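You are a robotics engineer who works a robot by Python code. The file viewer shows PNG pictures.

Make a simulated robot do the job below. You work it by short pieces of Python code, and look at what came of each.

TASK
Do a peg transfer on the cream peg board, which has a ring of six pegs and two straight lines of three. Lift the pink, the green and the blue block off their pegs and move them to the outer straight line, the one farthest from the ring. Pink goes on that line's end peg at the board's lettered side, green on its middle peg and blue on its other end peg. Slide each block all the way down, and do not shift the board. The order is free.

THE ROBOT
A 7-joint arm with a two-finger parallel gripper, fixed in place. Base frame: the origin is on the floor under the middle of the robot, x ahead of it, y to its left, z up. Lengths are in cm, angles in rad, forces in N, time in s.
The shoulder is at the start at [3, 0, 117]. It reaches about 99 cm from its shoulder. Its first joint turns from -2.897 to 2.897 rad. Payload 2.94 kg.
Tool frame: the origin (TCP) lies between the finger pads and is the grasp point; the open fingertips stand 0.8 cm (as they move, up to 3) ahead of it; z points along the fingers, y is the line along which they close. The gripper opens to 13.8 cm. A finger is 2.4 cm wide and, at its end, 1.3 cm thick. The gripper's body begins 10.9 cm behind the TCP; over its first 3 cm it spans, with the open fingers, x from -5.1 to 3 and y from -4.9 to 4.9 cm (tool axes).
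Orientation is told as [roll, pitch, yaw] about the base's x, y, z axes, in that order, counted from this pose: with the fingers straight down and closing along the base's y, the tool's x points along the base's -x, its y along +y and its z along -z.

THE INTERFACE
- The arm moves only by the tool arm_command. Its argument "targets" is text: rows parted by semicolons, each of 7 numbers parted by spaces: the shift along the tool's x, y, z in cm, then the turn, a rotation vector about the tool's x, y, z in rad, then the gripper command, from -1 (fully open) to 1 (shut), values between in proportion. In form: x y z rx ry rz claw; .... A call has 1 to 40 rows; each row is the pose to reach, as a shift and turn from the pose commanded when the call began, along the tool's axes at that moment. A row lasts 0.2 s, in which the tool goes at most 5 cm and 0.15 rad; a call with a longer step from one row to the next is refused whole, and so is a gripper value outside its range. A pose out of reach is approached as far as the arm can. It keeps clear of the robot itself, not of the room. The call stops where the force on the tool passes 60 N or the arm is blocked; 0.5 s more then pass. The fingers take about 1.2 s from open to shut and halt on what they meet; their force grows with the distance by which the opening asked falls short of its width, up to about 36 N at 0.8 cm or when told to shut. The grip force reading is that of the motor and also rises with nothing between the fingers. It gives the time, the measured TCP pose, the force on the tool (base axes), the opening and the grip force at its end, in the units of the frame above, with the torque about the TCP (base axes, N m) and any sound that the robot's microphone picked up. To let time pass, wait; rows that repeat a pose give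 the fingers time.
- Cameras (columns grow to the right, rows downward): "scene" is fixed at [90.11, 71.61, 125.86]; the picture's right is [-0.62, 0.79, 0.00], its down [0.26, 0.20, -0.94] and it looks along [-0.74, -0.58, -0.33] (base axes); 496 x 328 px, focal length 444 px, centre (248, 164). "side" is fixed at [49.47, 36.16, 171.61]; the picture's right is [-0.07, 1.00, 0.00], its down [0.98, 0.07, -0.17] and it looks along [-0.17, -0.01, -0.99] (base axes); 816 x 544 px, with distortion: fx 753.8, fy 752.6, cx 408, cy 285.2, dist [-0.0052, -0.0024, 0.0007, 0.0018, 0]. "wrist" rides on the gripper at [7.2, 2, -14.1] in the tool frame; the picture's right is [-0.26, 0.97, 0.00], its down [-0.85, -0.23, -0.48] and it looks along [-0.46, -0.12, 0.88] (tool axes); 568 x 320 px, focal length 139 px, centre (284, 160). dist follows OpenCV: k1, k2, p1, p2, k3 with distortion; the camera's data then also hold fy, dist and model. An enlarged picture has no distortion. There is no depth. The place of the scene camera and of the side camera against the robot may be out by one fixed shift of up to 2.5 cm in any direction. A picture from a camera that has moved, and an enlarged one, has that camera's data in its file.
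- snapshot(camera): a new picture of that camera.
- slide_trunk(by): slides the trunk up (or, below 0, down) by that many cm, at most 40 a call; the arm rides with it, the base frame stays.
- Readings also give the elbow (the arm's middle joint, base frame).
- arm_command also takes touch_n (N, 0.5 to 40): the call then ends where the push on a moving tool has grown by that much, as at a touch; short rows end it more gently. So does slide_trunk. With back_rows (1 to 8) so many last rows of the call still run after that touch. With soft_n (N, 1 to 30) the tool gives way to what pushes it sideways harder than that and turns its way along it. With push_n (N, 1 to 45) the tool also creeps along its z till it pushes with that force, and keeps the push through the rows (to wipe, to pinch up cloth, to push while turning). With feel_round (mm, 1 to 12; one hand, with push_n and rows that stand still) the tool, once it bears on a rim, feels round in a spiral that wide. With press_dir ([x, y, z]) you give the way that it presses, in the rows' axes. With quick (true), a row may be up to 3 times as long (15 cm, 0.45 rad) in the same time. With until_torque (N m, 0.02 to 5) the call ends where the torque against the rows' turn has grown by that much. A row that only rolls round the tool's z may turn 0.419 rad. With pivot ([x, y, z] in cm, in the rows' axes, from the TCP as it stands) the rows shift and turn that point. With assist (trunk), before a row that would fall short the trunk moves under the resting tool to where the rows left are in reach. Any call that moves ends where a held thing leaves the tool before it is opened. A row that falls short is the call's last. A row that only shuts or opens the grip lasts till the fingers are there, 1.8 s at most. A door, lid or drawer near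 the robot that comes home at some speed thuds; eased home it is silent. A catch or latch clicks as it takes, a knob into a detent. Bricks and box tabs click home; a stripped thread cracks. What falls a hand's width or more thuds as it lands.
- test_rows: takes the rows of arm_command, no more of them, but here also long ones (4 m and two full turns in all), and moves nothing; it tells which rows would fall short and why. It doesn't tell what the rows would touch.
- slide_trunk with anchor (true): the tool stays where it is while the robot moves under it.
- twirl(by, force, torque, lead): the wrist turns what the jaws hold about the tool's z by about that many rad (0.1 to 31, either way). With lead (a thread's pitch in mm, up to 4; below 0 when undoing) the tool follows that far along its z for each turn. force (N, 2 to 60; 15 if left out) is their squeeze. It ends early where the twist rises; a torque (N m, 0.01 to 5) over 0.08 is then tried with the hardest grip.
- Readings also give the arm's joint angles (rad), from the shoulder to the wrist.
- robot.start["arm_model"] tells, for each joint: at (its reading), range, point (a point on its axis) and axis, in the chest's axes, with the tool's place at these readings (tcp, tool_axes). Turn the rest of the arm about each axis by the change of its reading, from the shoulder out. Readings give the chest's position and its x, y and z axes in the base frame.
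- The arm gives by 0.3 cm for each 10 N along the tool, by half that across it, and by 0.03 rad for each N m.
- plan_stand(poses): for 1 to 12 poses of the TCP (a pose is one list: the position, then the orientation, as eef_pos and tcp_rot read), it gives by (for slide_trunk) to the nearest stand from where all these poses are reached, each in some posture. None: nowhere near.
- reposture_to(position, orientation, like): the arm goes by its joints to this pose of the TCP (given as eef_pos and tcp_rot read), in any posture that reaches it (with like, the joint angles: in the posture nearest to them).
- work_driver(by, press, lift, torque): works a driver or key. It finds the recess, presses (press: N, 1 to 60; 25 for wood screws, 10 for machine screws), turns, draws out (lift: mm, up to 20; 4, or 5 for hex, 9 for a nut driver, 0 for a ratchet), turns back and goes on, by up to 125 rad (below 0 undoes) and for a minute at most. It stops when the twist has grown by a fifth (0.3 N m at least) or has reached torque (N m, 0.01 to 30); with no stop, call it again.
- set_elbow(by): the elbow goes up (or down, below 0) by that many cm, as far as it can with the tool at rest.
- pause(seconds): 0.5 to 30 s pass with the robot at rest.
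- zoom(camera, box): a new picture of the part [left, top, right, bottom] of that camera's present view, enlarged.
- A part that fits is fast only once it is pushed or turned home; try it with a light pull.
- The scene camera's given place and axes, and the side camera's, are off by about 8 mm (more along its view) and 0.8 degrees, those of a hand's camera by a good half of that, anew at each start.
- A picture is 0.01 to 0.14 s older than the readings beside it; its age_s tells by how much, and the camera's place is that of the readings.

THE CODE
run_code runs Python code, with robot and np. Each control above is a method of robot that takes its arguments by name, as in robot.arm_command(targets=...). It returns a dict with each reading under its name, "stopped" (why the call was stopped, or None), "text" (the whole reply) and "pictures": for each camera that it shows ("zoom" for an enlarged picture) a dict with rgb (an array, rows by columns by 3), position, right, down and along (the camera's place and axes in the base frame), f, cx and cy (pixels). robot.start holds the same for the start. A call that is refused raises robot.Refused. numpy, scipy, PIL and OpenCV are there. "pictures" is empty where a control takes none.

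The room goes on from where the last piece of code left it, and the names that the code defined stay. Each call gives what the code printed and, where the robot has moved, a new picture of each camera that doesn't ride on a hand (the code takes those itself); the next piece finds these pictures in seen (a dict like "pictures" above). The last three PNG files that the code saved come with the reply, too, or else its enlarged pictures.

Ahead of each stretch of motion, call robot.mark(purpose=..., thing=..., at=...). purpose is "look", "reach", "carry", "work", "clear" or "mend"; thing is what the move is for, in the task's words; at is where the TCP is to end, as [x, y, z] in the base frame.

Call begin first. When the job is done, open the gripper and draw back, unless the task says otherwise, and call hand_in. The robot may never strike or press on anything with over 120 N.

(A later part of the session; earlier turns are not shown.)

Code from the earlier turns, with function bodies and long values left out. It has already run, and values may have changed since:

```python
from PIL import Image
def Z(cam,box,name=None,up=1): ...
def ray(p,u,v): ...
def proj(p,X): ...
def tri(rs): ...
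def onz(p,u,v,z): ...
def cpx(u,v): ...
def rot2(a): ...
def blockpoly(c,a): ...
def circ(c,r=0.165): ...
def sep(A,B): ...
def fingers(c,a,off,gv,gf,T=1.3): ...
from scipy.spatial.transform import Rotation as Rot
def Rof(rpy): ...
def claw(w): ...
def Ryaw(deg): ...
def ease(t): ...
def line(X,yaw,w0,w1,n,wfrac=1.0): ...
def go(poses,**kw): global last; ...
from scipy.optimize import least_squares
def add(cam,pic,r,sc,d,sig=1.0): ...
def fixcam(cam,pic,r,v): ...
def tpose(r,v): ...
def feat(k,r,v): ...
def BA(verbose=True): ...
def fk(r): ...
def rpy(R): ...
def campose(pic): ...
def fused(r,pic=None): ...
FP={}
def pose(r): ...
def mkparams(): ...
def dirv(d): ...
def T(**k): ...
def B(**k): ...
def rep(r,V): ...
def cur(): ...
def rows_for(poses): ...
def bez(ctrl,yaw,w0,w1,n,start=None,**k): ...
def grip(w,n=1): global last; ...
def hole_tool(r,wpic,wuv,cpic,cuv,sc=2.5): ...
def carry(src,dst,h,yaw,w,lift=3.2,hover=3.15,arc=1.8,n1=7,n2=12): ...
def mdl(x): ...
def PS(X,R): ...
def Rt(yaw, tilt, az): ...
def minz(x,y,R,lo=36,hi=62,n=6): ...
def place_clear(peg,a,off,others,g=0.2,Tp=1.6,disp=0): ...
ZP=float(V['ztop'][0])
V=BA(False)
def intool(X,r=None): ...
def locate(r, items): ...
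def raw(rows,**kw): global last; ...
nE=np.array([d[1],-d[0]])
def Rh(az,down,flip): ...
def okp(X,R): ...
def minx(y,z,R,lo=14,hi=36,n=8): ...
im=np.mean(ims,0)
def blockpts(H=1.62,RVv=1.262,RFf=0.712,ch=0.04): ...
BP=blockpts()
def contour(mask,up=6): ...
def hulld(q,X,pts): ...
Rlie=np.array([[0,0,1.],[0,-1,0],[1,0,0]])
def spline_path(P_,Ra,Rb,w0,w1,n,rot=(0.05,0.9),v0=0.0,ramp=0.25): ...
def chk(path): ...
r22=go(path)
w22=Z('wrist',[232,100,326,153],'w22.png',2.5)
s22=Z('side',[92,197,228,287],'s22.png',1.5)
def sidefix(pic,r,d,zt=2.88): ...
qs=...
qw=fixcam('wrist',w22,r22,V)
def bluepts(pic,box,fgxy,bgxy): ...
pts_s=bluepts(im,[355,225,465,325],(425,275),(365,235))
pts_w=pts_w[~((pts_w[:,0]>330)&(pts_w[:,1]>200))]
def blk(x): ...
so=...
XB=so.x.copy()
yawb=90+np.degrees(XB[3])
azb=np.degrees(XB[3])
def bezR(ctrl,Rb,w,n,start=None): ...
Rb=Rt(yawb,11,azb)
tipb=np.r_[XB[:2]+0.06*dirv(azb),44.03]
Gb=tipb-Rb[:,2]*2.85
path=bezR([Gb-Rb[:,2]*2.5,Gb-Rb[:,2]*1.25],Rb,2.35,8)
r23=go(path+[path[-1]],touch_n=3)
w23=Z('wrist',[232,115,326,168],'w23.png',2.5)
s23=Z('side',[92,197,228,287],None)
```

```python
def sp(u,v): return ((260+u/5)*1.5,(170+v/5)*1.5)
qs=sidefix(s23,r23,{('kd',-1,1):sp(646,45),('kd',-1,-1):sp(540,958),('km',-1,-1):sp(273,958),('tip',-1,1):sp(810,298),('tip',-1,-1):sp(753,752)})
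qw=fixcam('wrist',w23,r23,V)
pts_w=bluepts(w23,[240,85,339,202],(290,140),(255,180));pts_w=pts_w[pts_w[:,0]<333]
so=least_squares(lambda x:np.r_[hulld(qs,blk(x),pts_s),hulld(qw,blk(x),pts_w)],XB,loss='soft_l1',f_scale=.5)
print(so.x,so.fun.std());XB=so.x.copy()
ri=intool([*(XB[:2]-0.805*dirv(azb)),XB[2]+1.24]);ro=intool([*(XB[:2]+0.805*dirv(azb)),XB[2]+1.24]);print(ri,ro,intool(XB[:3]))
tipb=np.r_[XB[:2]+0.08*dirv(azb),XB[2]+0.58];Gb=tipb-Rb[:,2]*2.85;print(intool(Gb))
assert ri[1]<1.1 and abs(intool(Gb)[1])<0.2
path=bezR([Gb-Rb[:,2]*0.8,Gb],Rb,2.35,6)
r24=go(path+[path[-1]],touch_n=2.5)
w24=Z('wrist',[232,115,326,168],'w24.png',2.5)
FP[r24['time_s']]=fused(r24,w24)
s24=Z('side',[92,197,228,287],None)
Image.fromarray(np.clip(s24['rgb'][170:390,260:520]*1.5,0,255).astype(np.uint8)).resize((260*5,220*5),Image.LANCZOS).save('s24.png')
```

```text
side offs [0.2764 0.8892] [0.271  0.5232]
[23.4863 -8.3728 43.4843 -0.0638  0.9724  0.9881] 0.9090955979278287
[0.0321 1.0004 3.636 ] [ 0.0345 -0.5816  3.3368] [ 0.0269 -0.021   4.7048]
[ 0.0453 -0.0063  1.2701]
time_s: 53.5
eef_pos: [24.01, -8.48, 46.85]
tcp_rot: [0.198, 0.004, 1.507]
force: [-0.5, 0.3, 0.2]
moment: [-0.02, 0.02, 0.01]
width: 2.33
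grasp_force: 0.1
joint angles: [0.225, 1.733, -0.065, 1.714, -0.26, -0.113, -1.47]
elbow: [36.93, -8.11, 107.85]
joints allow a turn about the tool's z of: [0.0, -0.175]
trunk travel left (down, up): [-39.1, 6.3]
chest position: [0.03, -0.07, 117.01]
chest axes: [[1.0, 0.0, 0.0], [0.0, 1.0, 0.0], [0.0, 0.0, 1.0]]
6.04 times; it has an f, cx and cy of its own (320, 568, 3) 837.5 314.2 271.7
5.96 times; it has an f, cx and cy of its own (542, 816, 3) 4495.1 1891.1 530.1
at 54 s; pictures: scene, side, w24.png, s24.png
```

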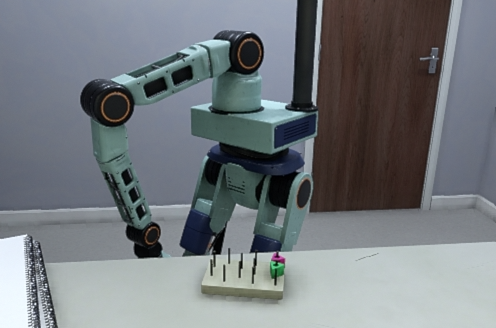

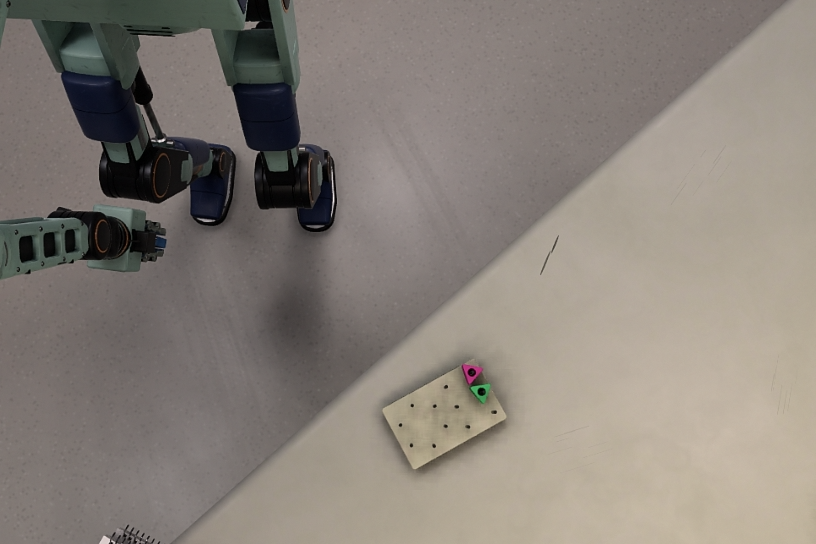

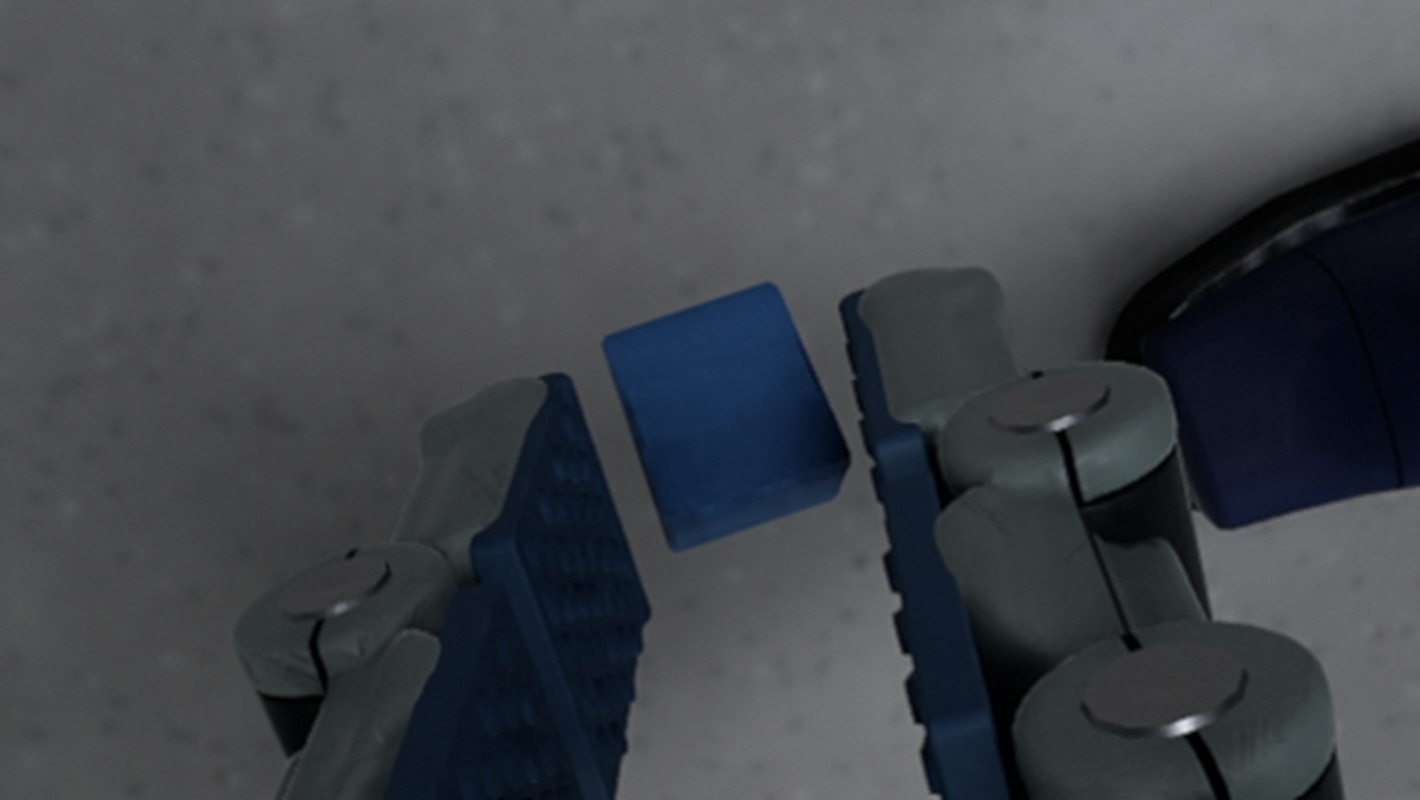

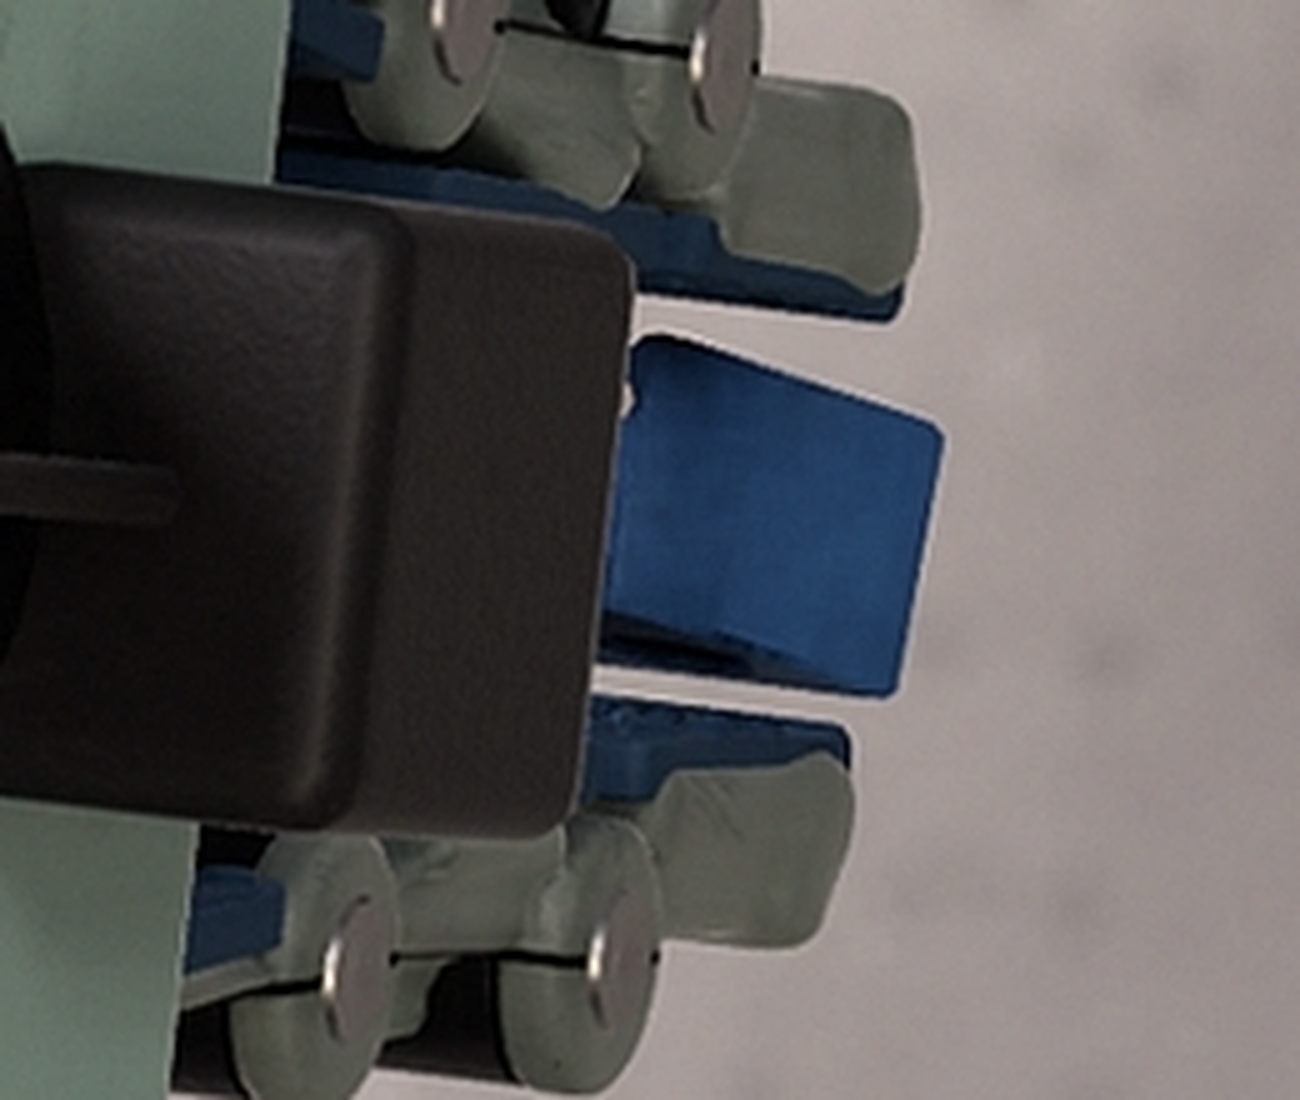

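```python
print(intool(XB[:3]))
r25=grip(1.45)
w25=Z('wrist',[232,115,326,168],'w25.png',2.5)
FP[r25['time_s']]=fused(r25,w25)
s25=Z('side',[92,197,228,287],None)
Image.fromarray(np.clip(s25['rgb'][170:390,260:520]*1.5,0,255).astype(np.uint8)).resize((260*5,220*5),Image.LANCZOS).save('s25.png')
```

```text
[-0.0754 -0.0925  3.4049]
time_s: 54.1
eef_pos: [24.01, -8.47, 46.86]
tcp_rot: [0.2, 0.004, 1.507]
force: [0.0, -0.5, -0.1]
mean force: [0.26, -0.05, -0.26]
moment: [-0.01, -0.02, -0.01]
width: 1.75
grasp_force: 9.2
joint angles: [0.225, 1.733, -0.065, 1.714, -0.26, -0.112, -1.47]
elbow: [36.93, -8.11, 107.85]
joints allow a turn about the tool's z of: [6.283, -3.142]
trunk travel left (down, up): [-39.1, 6.3]
chest position: [0.03, -0.07, 117.01]
chest axes: [[1.0, 0.0, 0.0], [0.0, 1.0, 0.0], [0.0, 0.0, 1.0]]
6.04 times; it has an f, cx and cy of its own (320, 568, 3) 837.5 314.2 271.7
5.96 times; it has an f, cx and cy of its own (542, 816, 3) 4495.1 1891.1 530.1
at 54 s; pictures: scene, side, w25.png, s25.png
```

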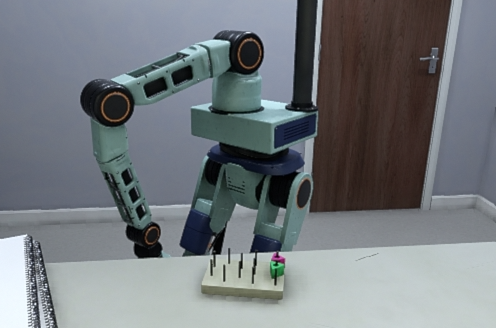

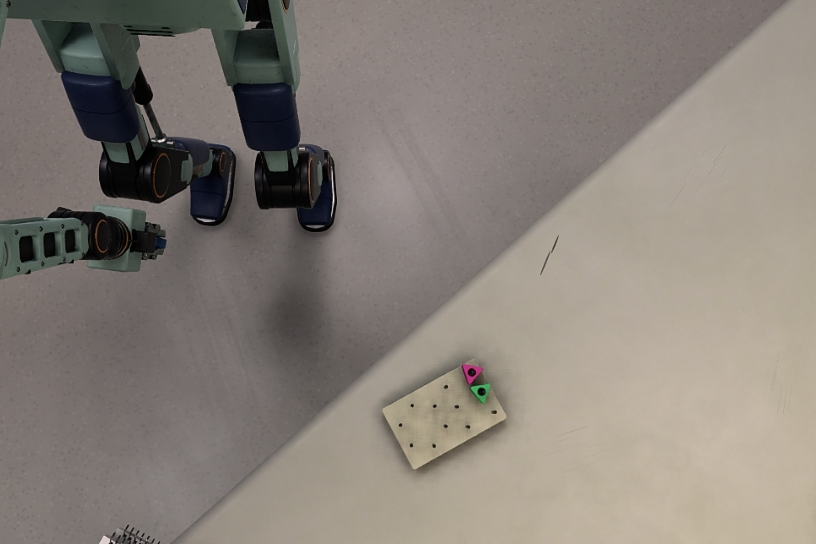

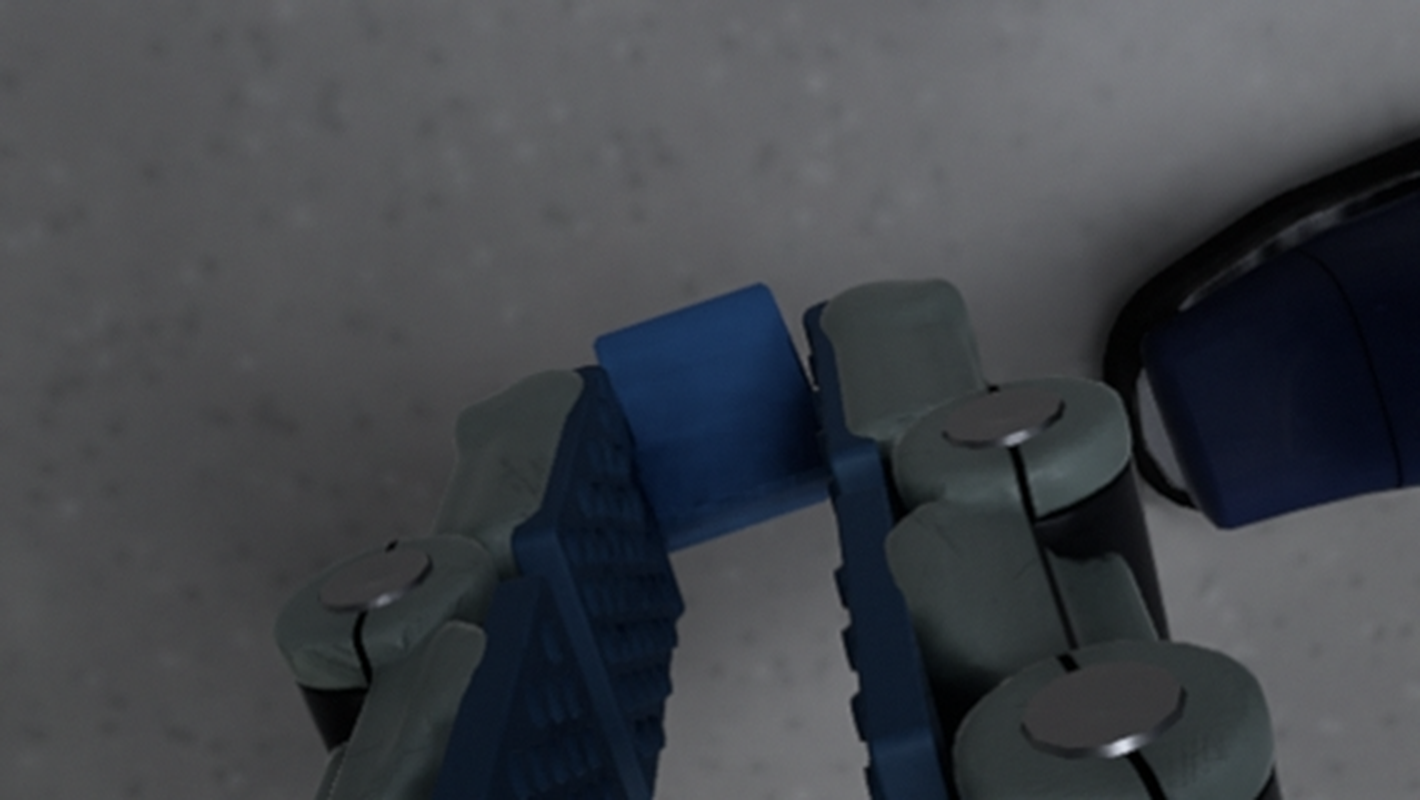

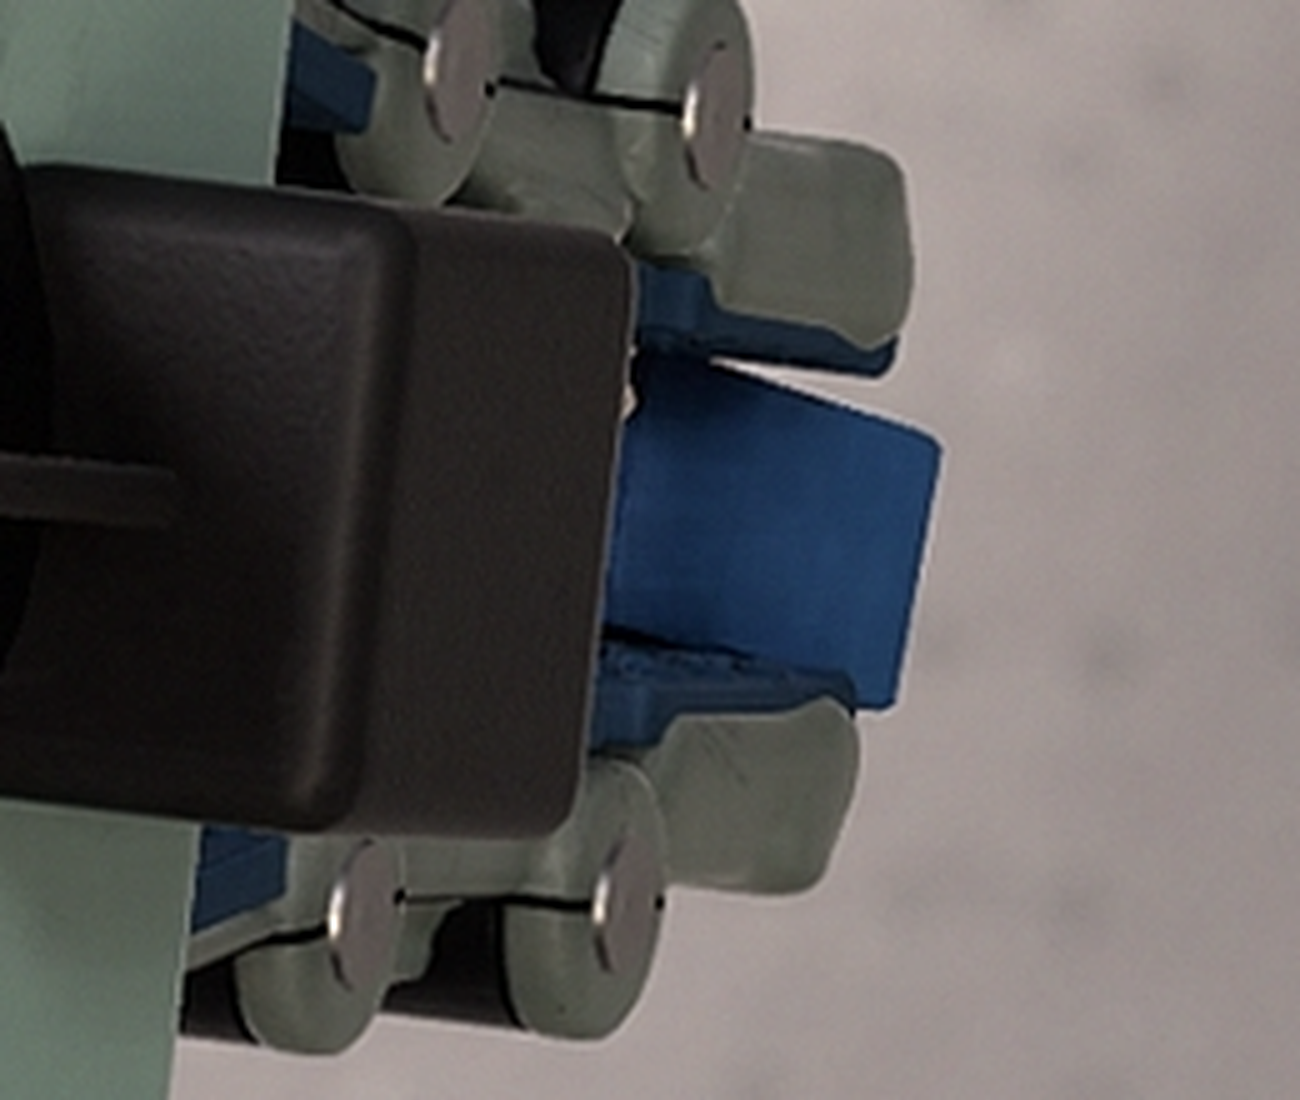

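```python
r26=raw([(0,-0.03,-0.2,0,0,0,1.45),(0,-0.06,-0.45,0,0,0,1.45),(0,-0.08,-0.6,0,0,0,1.45)])
w26=Z('wrist',[232,115,326,168],'w26.png',2.5)
r27=robot.pause(seconds=2.0);last=r27;print(r27['text'])
w27=Z('wrist',[232,115,326,168],'w27.png',2.5)
FP[r27['time_s']]=fused(r27,w27)
s27=Z('side',[92,197,228,287],None)
Image.fromarray(np.clip(s27['rgb'][170:390,260:520]*1.5,0,255).astype(np.uint8)).resize((260*5,220*5),Image.LANCZOS).save('s27.png')
```

```text
time_s: 54.9
eef_pos: [24.19, -8.42, 47.38]
tcp_rot: [0.198, 0.004, 1.507]
force: [0.4, 0.2, -0.9]
moment: [-0.01, -0.02, 0.01]
width: 1.75
grasp_force: 10.1
joint angles: [0.225, 1.716, -0.066, 1.731, -0.262, -0.115, -1.47]
elbow: [37.33, -8.18, 108.33]
joints allow a turn about the tool's z of: [6.283, -3.142]
trunk travel left (down, up): [-39.1, 6.3]
chest position: [0.03, -0.07, 117.01]
chest axes: [[1.0, 0.0, 0.0001], [0.0, 1.0, 0.0], [-0.0001, 0.0, 1.0]]
6.04 times; it has an f, cx and cy of its own (320, 568, 3) 837.5 314.2 271.7
time_s: 56.9
eef_pos: [24.15, -8.41, 47.36]
tcp_rot: [0.198, 0.004, 1.507]
force: [-0.2, 0.4, -0.4]
mean force: [-0.05, 0.05, -0.03]
moment: [0.03, 0.0, -0.01]
width: 1.75
grasp_force: 9.4
joint angles: [0.225, 1.717, -0.066, 1.731, -0.262, -0.115, -1.47]
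elbow: [37.45, -8.23, 108.46]
trunk travel left (down, up): [-39.1, 6.3]
chest position: [0.03, -0.07, 117.01]
chest axes: [[1.0, 0.0, 0.0], [0.0, 1.0, 0.0], [0.0, 0.0, 1.0]]
6.04 times; it has an f, cx and cy of its own (320, 568, 3) 837.5 314.2 271.7
5.96 times; it has an f, cx and cy of its own (542, 816, 3) 4495.1 1891.1 530.1
at 57 s; pictures: scene, side, w26.png, w27.png, s27.png
```

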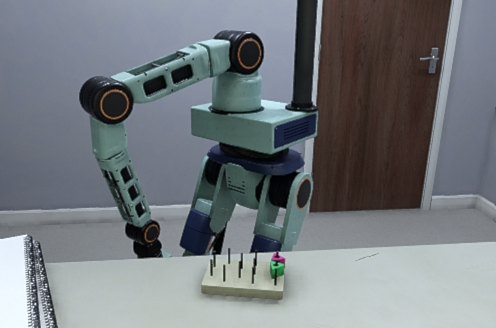

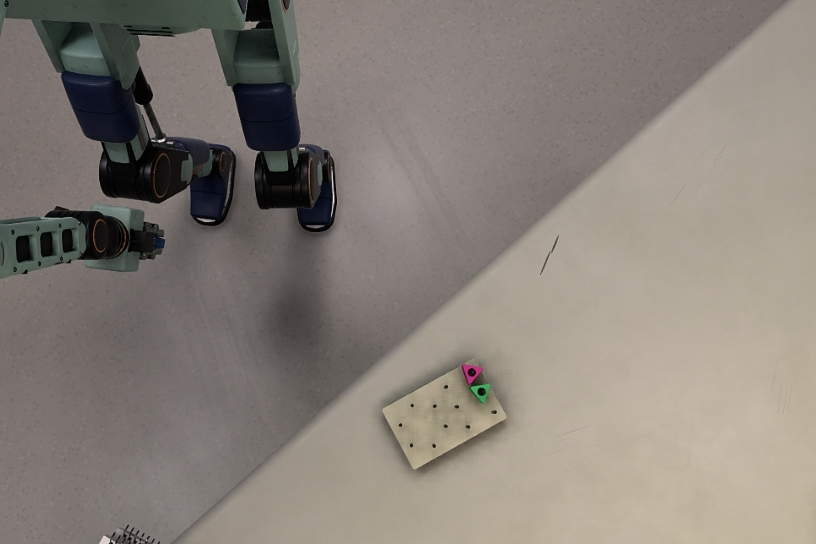

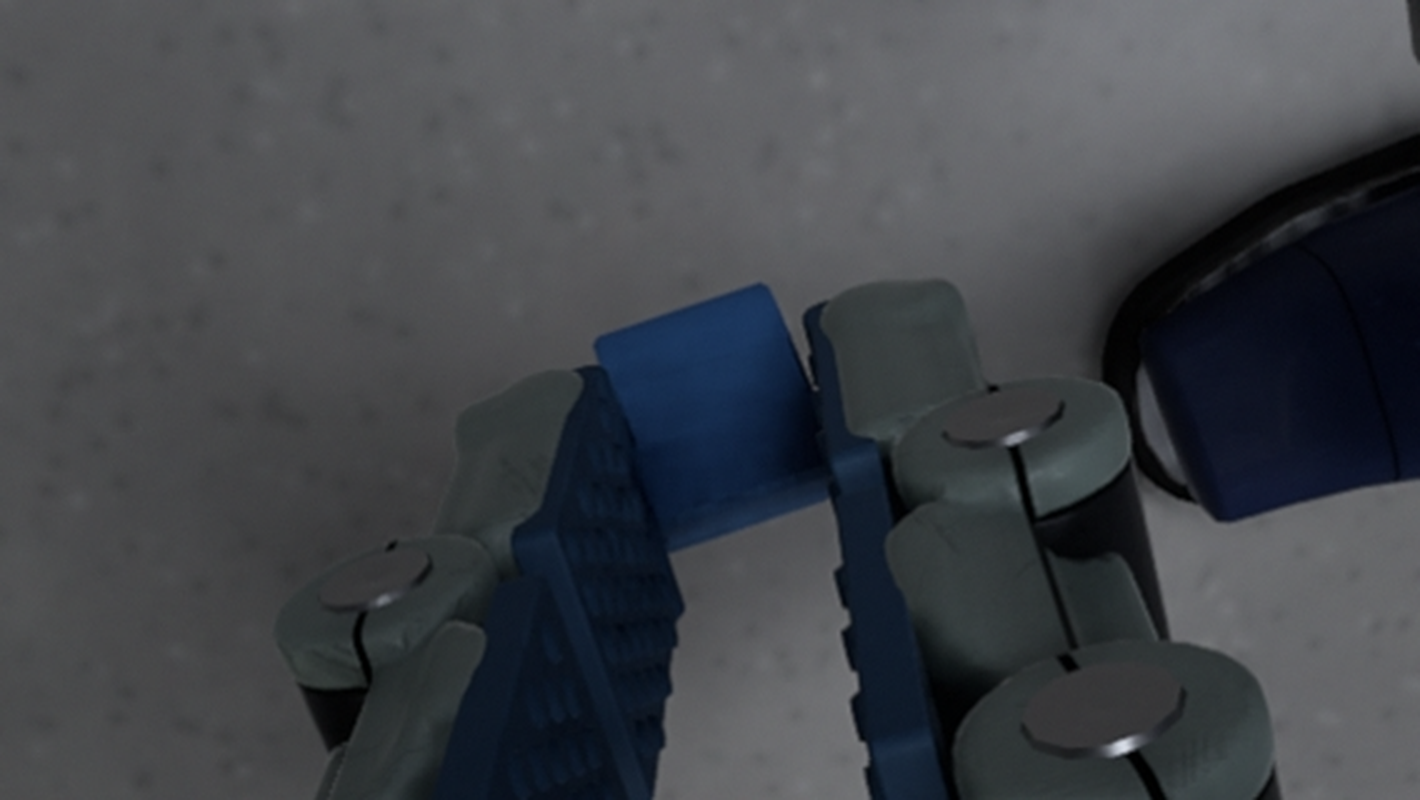

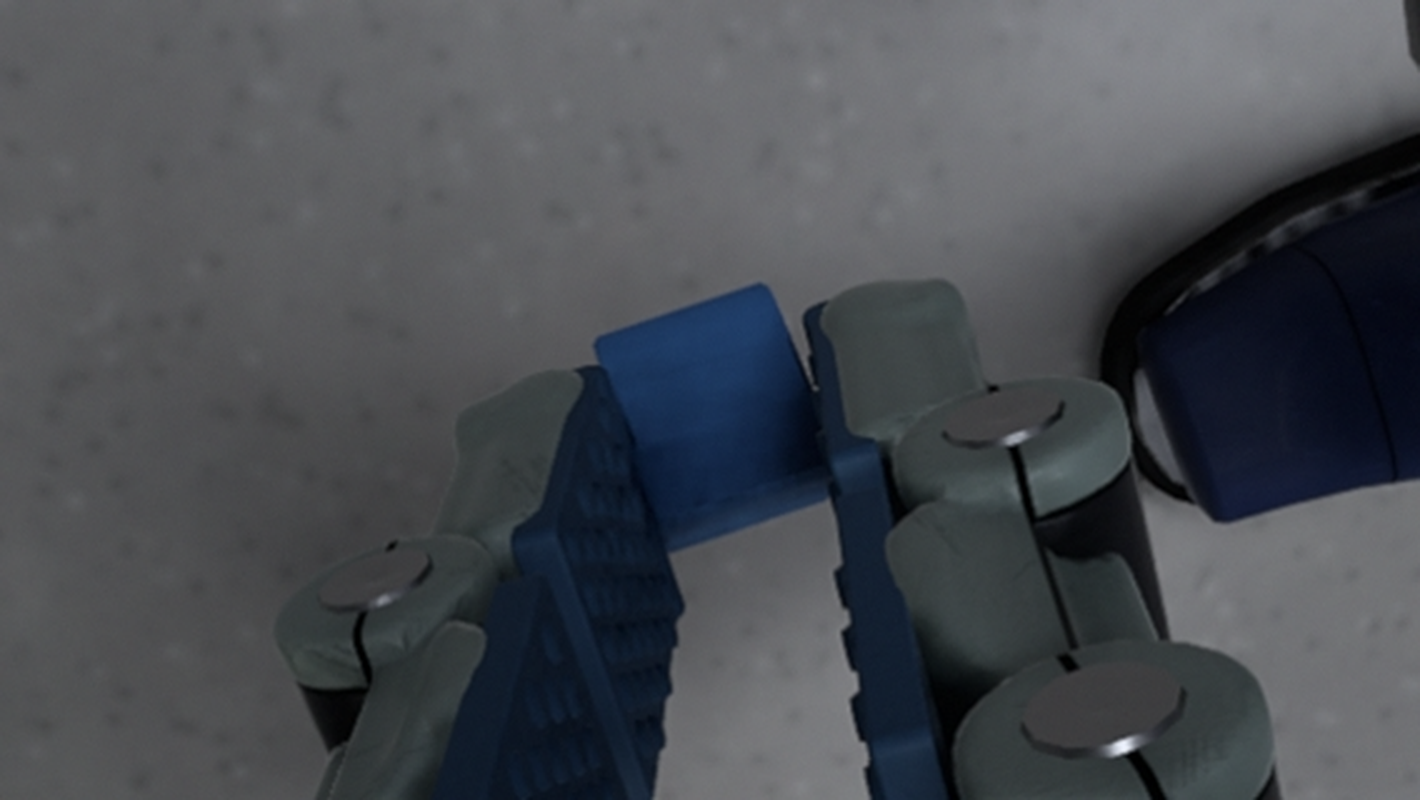

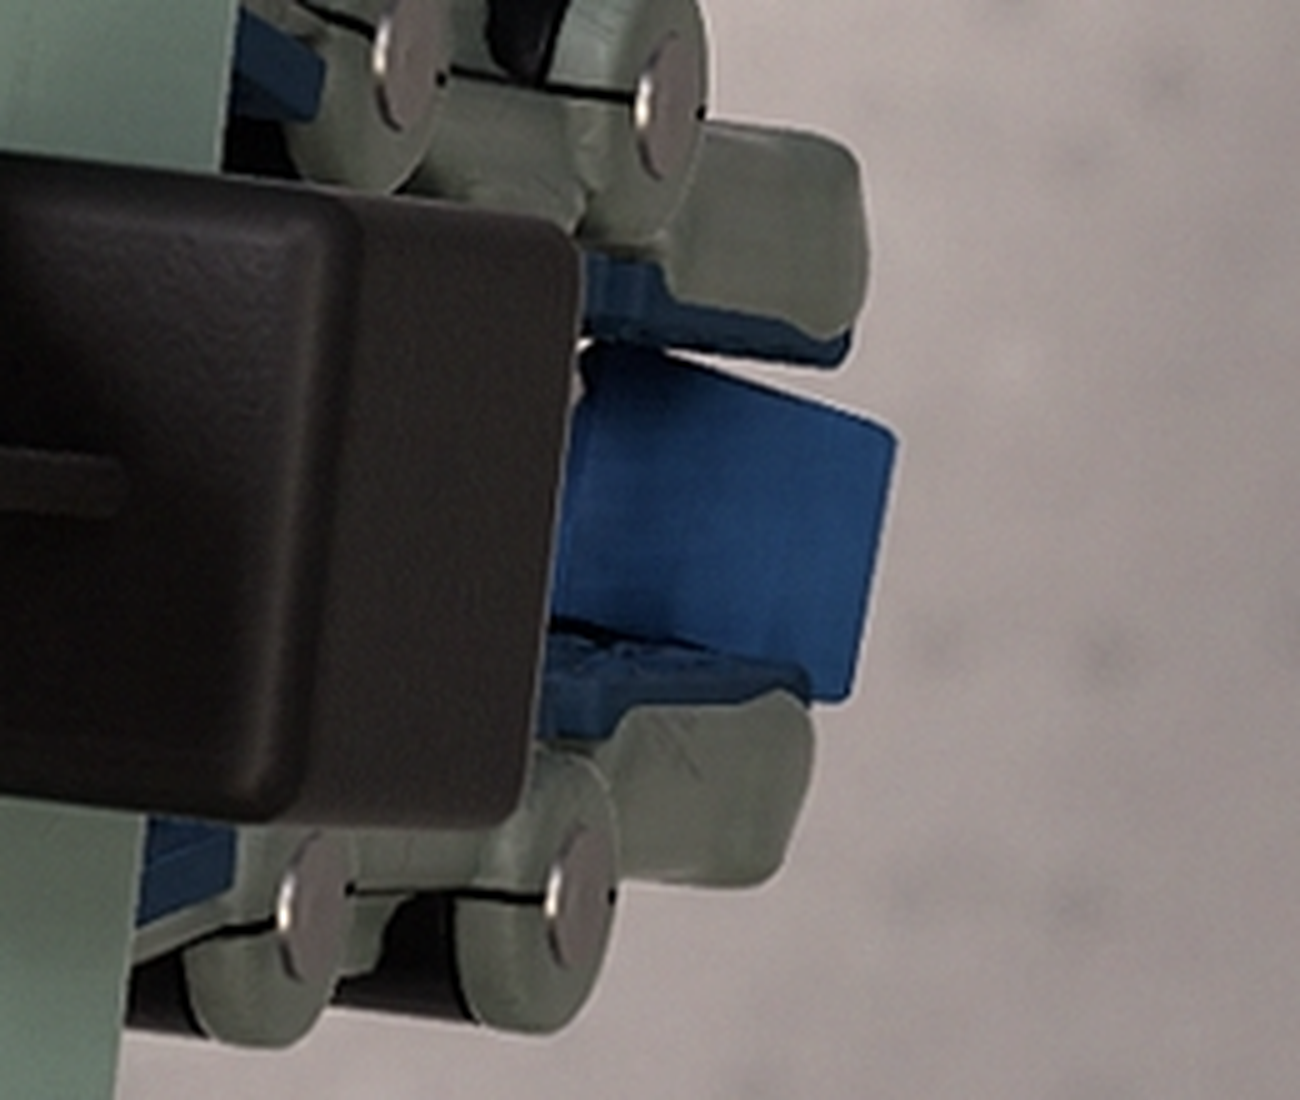

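```python
e27=cur()
q25=sidefix(s24,r24,{('kd',-1,1):sp(723,62),('kd',-1,-1):sp(624,957),('km',-1,-1):sp(358,971),('tip',-1,1):sp(885,301),('tip',-1,-1):sp(831,750)})
qw=fixcam('wrist',w24,r24,V)
pts_w=bluepts(w24,[236,105,342,225],(280,150),(318,120));pts_w=pts_w[(pts_w[:,0]<325)&(pts_w[:,0]>240)]
so=least_squares(lambda x:np.r_[hulld(q25,blk(np.r_[x,.9724,.99]),pts_s),hulld(qw,blk(np.r_[x,.9724,.99]),pts_w)],XB[:4],loss='soft_l1',f_scale=.5)
p24,R24=tpose(r24,V)
bc=R24.T@(so.x[:3]+np.r_[0.06*dirv(azb),0]-p24);bax=R24.T@np.r_[-dirv(np.degrees(so.x[3])),0];print('block in tool',bc,bax,np.degrees(np.arcsin(bax[2])))
AZ=36;DN=11.3
Rf=Rh(AZ,DN,-1);print(Rf@bax)
bbot=bc+0.8*bax
Hh=np.r_[V['R2'],ZP+1.2]-Rf@bbot;print(Hh)
p,R=e27
def cyl(X): return np.array([np.hypot(X[0]-3,X[1]),np.degrees(np.arctan2(X[1],X[0]-3)),X[2]])
c0=cyl(p-27.2*R[:,2]);c1_=cyl(Hh-27.2*Rf[:,2]);print(c0,c1_)
y0=np.degrees(np.arctan2(-R[1,1],-R[0,1]));d0=101.3
dR=Rot.from_matrix(Rh(y0,d0,-1).T@R).as_rotvec();print(y0,dR)
def seg(t,a,b): return ease(np.clip((t-a)/(b-a),0,1))
path=[];n=39
for i in range(1,n+1):
    t=i/n
    r_=c0[0]+(c1_[0]-c0[0])*seg(t,0,1)+4*seg(t,0,.35)*(1-seg(t,.45,.95))
    a_=c0[1]+(c1_[1]-c0[1])*seg(t,.25,.97)
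    z_=c0[2]+(c1_[2]+3-c0[2])*seg(t,0,.72)-3*seg(t,.75,1)
    Rr=Rh(y0+(AZ-y0)*seg(t,.3,.97),d0+(DN-d0)*seg(t,.08,.8),-1)@Rot.from_rotvec(dR*(1-seg(t,0,.5))).as_matrix()
    path.append((np.r_[np.array([3,0])+r_*dirv(a_),z_]+27.2*Rr[:,2],Rr,1.45))
path.append(path[-1])
for X,Rr,_ in path[1::2]:
    b=X+Rr@bbot;print(X,b,round(nE@b[:2],1))
t=chk(path)
```

```text
side offs [3.3228 1.8842] [0.2476 0.2883]
block in tool [ 0.0088 -0.1303  3.372 ] [0.0038 0.9802 0.1979] 11.411629436169228
[ 0.0038 -0.0019 -1.    ]
[46.6637 35.2633 96.5716]
[ 27.93   -18.183   74.0477] [ 29.5184  41.5673 101.9014]
-3.7944795870269483 [-0.0006  0.0041 -0.    ]
[24.4259 -8.5459 47.8258] [23.0921 -8.4833 44.4929] 10.4
[25.1482 -8.7422 49.0542] [23.8298 -8.6794 45.7152] 10.8
[27.086  -9.0729 50.7836] [25.9077 -9.0178 47.3925] 12.0
[30.1343 -9.4945 53.0039] [29.2294 -9.4555 49.5296] 14.1
[33.9737 -9.9413 55.8206] [33.4584 -9.926  52.2675] 16.7
[38.4174 -9.7911 59.349 ] [38.3852 -9.8056 55.7588] 20.3
[43.1003 -8.5744 63.6532] [43.6149 -8.6153 60.1001] 24.9
[47.7791 -6.2067 68.6974] [48.8667 -6.2371 65.2759] 30.3
[52.0984 -2.6758 74.3165] [53.7411 -2.6296 71.1243] 36.3
[55.4295  1.9181 80.2155] [57.5645  2.1194 77.3359] 42.3
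[57.3962  7.2582 85.9969] [59.9234  7.6864 83.4828] 47.9
[57.9098 12.906  91.2056] [60.7084 13.6101 89.0694] 52.6
[57.1111 18.4104 95.3766] [60.059  19.4081 93.5863] 56.3
[55.3277 23.3971 98.0719] [58.3192 24.6752 96.5526] 58.8
[52.9853 27.6114 99.2983] [55.9399 29.1311 97.9375] 60.2
[50.519  30.9107 98.9903] [53.3844 32.6146 97.6573] 60.9
[48.4337 33.303  98.1293] [51.2142 35.1422 96.7964] 61.1
[47.0677 34.7745 97.2489] [49.7906 36.698  95.916 ] 61.2
[46.6614 35.2613 96.6599] [49.3654 37.2112 95.3269] 61.2
[46.6637 35.2633 96.5716] [49.3677 37.2133 95.2387] 61.2
rows 40 max step 4.108161970038114 0.08861276792317724
every row is in reach
at 57 s; pictures: scene, side
```

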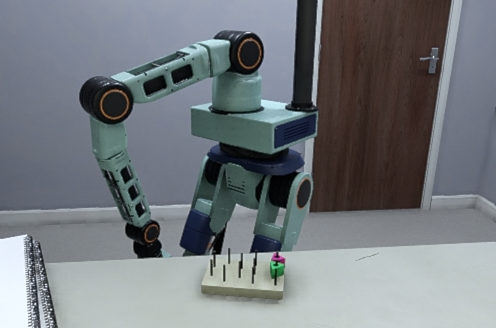

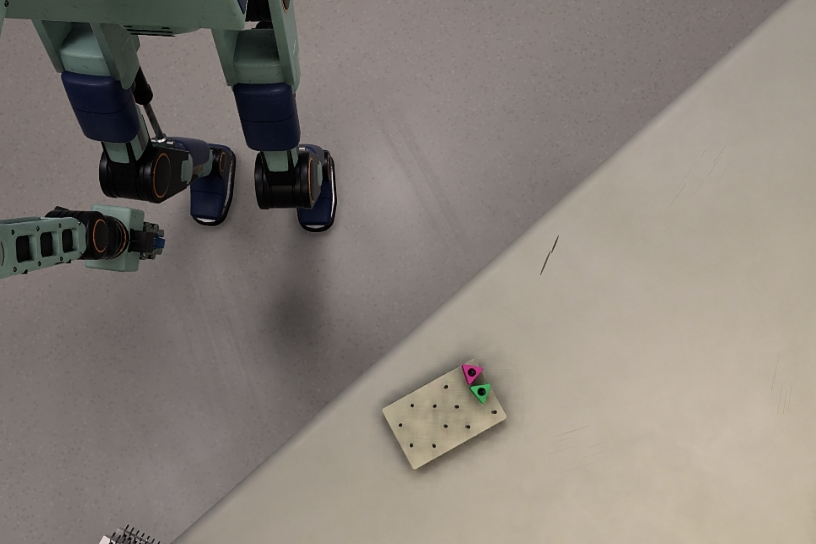

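```python
path=[];n=39
for i in range(1,n+1):
    t=i/n
    r_=c0[0]+(c1_[0]-c0[0])*seg(t,0,1)+3*seg(t,0,.3)*(1-seg(t,.35,.8))
    a_=c0[1]+(c1_[1]-c0[1])*seg(t,.36,1)
    z_=c0[2]+(c1_[2]+4-c0[2])*seg(t,0,.66)-4*seg(t,.75,1)
    Rr=Rh(y0+(AZ-y0)*seg(t,.42,1),d0+(DN-d0)*seg(t,.06,.78),-1)@Rot.from_rotvec(dR*(1-seg(t,0,.5))).as_matrix()
    path.append((np.r_[np.array([3,0])+r_*dirv(a_),z_]+27.2*Rr[:,2],Rr,1.45))
path.append(path[-1])
cl=[]
for X,Rr,_ in path:
    b=X+Rr@bbot;cl.append(np.hypot(max(0,55.3-nE@b[:2]),max(0,b[2]-90)))
print(np.round(cl,1))
t=chk(path)
assert 'every' in t and min(cl)>5
robot.mark(purpose='mend',thing='blue block',at=[float(Hh[0]),float(Hh[1]),float(Hh[2]-1.9)])
r28=go(path)
w28=Z('wrist',[232,105,326,158],'w28.png',2.5)
FP[r28['time_s']]=fused(r28,w28)
s28=Z('side',[352,360,488,450],'s28.png',1.5)
c28=Z('scene',[190,222,273,277],'c28.png',2.5)
```

```text
[45.  44.9 44.7 44.3 43.6 42.8 41.7 40.5 39.2 37.8 36.3 34.8 33.2 31.6
 30.  28.1 26.1 23.9 21.5 19.  16.4 13.8 11.3  9.3  8.   7.6  7.7  8.3
  8.9  9.1  8.9  8.5  7.9  7.3  6.7  6.1  5.7  5.4  5.2  5.2]
rows 40 max step 3.778611863445552 0.0839100161687394
every row is in reach
time_s: 65.1
eef_pos: [46.77, 35.1, 96.88]
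tcp_rot: [-1.377, -0.001, 2.198]
force: [-0.7, 0.2, 0.6]
moment: [-0.03, -0.03, 0.0]
width: 1.75
grasp_force: 9.2
joint angles: [-0.363, 0.932, 0.349, 2.368, 0.005, -1.499, -1.854]
elbow: [31.22, 12.11, 135.95]
joints allow a turn about the tool's z of: [6.283, -2.618]
trunk travel left (down, up): [-39.1, 6.3]
chest position: [0.03, -0.06, 117.01]
chest axes: [[1.0, 0.0, 0.0], [0.0, 1.0, -0.0001], [0.0, 0.0001, 1.0]]
6.04 times; it has an f, cx and cy of its own (320, 568, 3) 837.5 314.2 332.1
6.00 times; it has an f, cx and cy of its own (542, 816, 3) 4520.3 336.3 -448.7
5.96 times; it has an f, cx and cy of its own (328, 496, 3) 2649.1 346.4 -345.9
at 65 s; pictures: scene, side, w28.png, s28.png, c28.png
```

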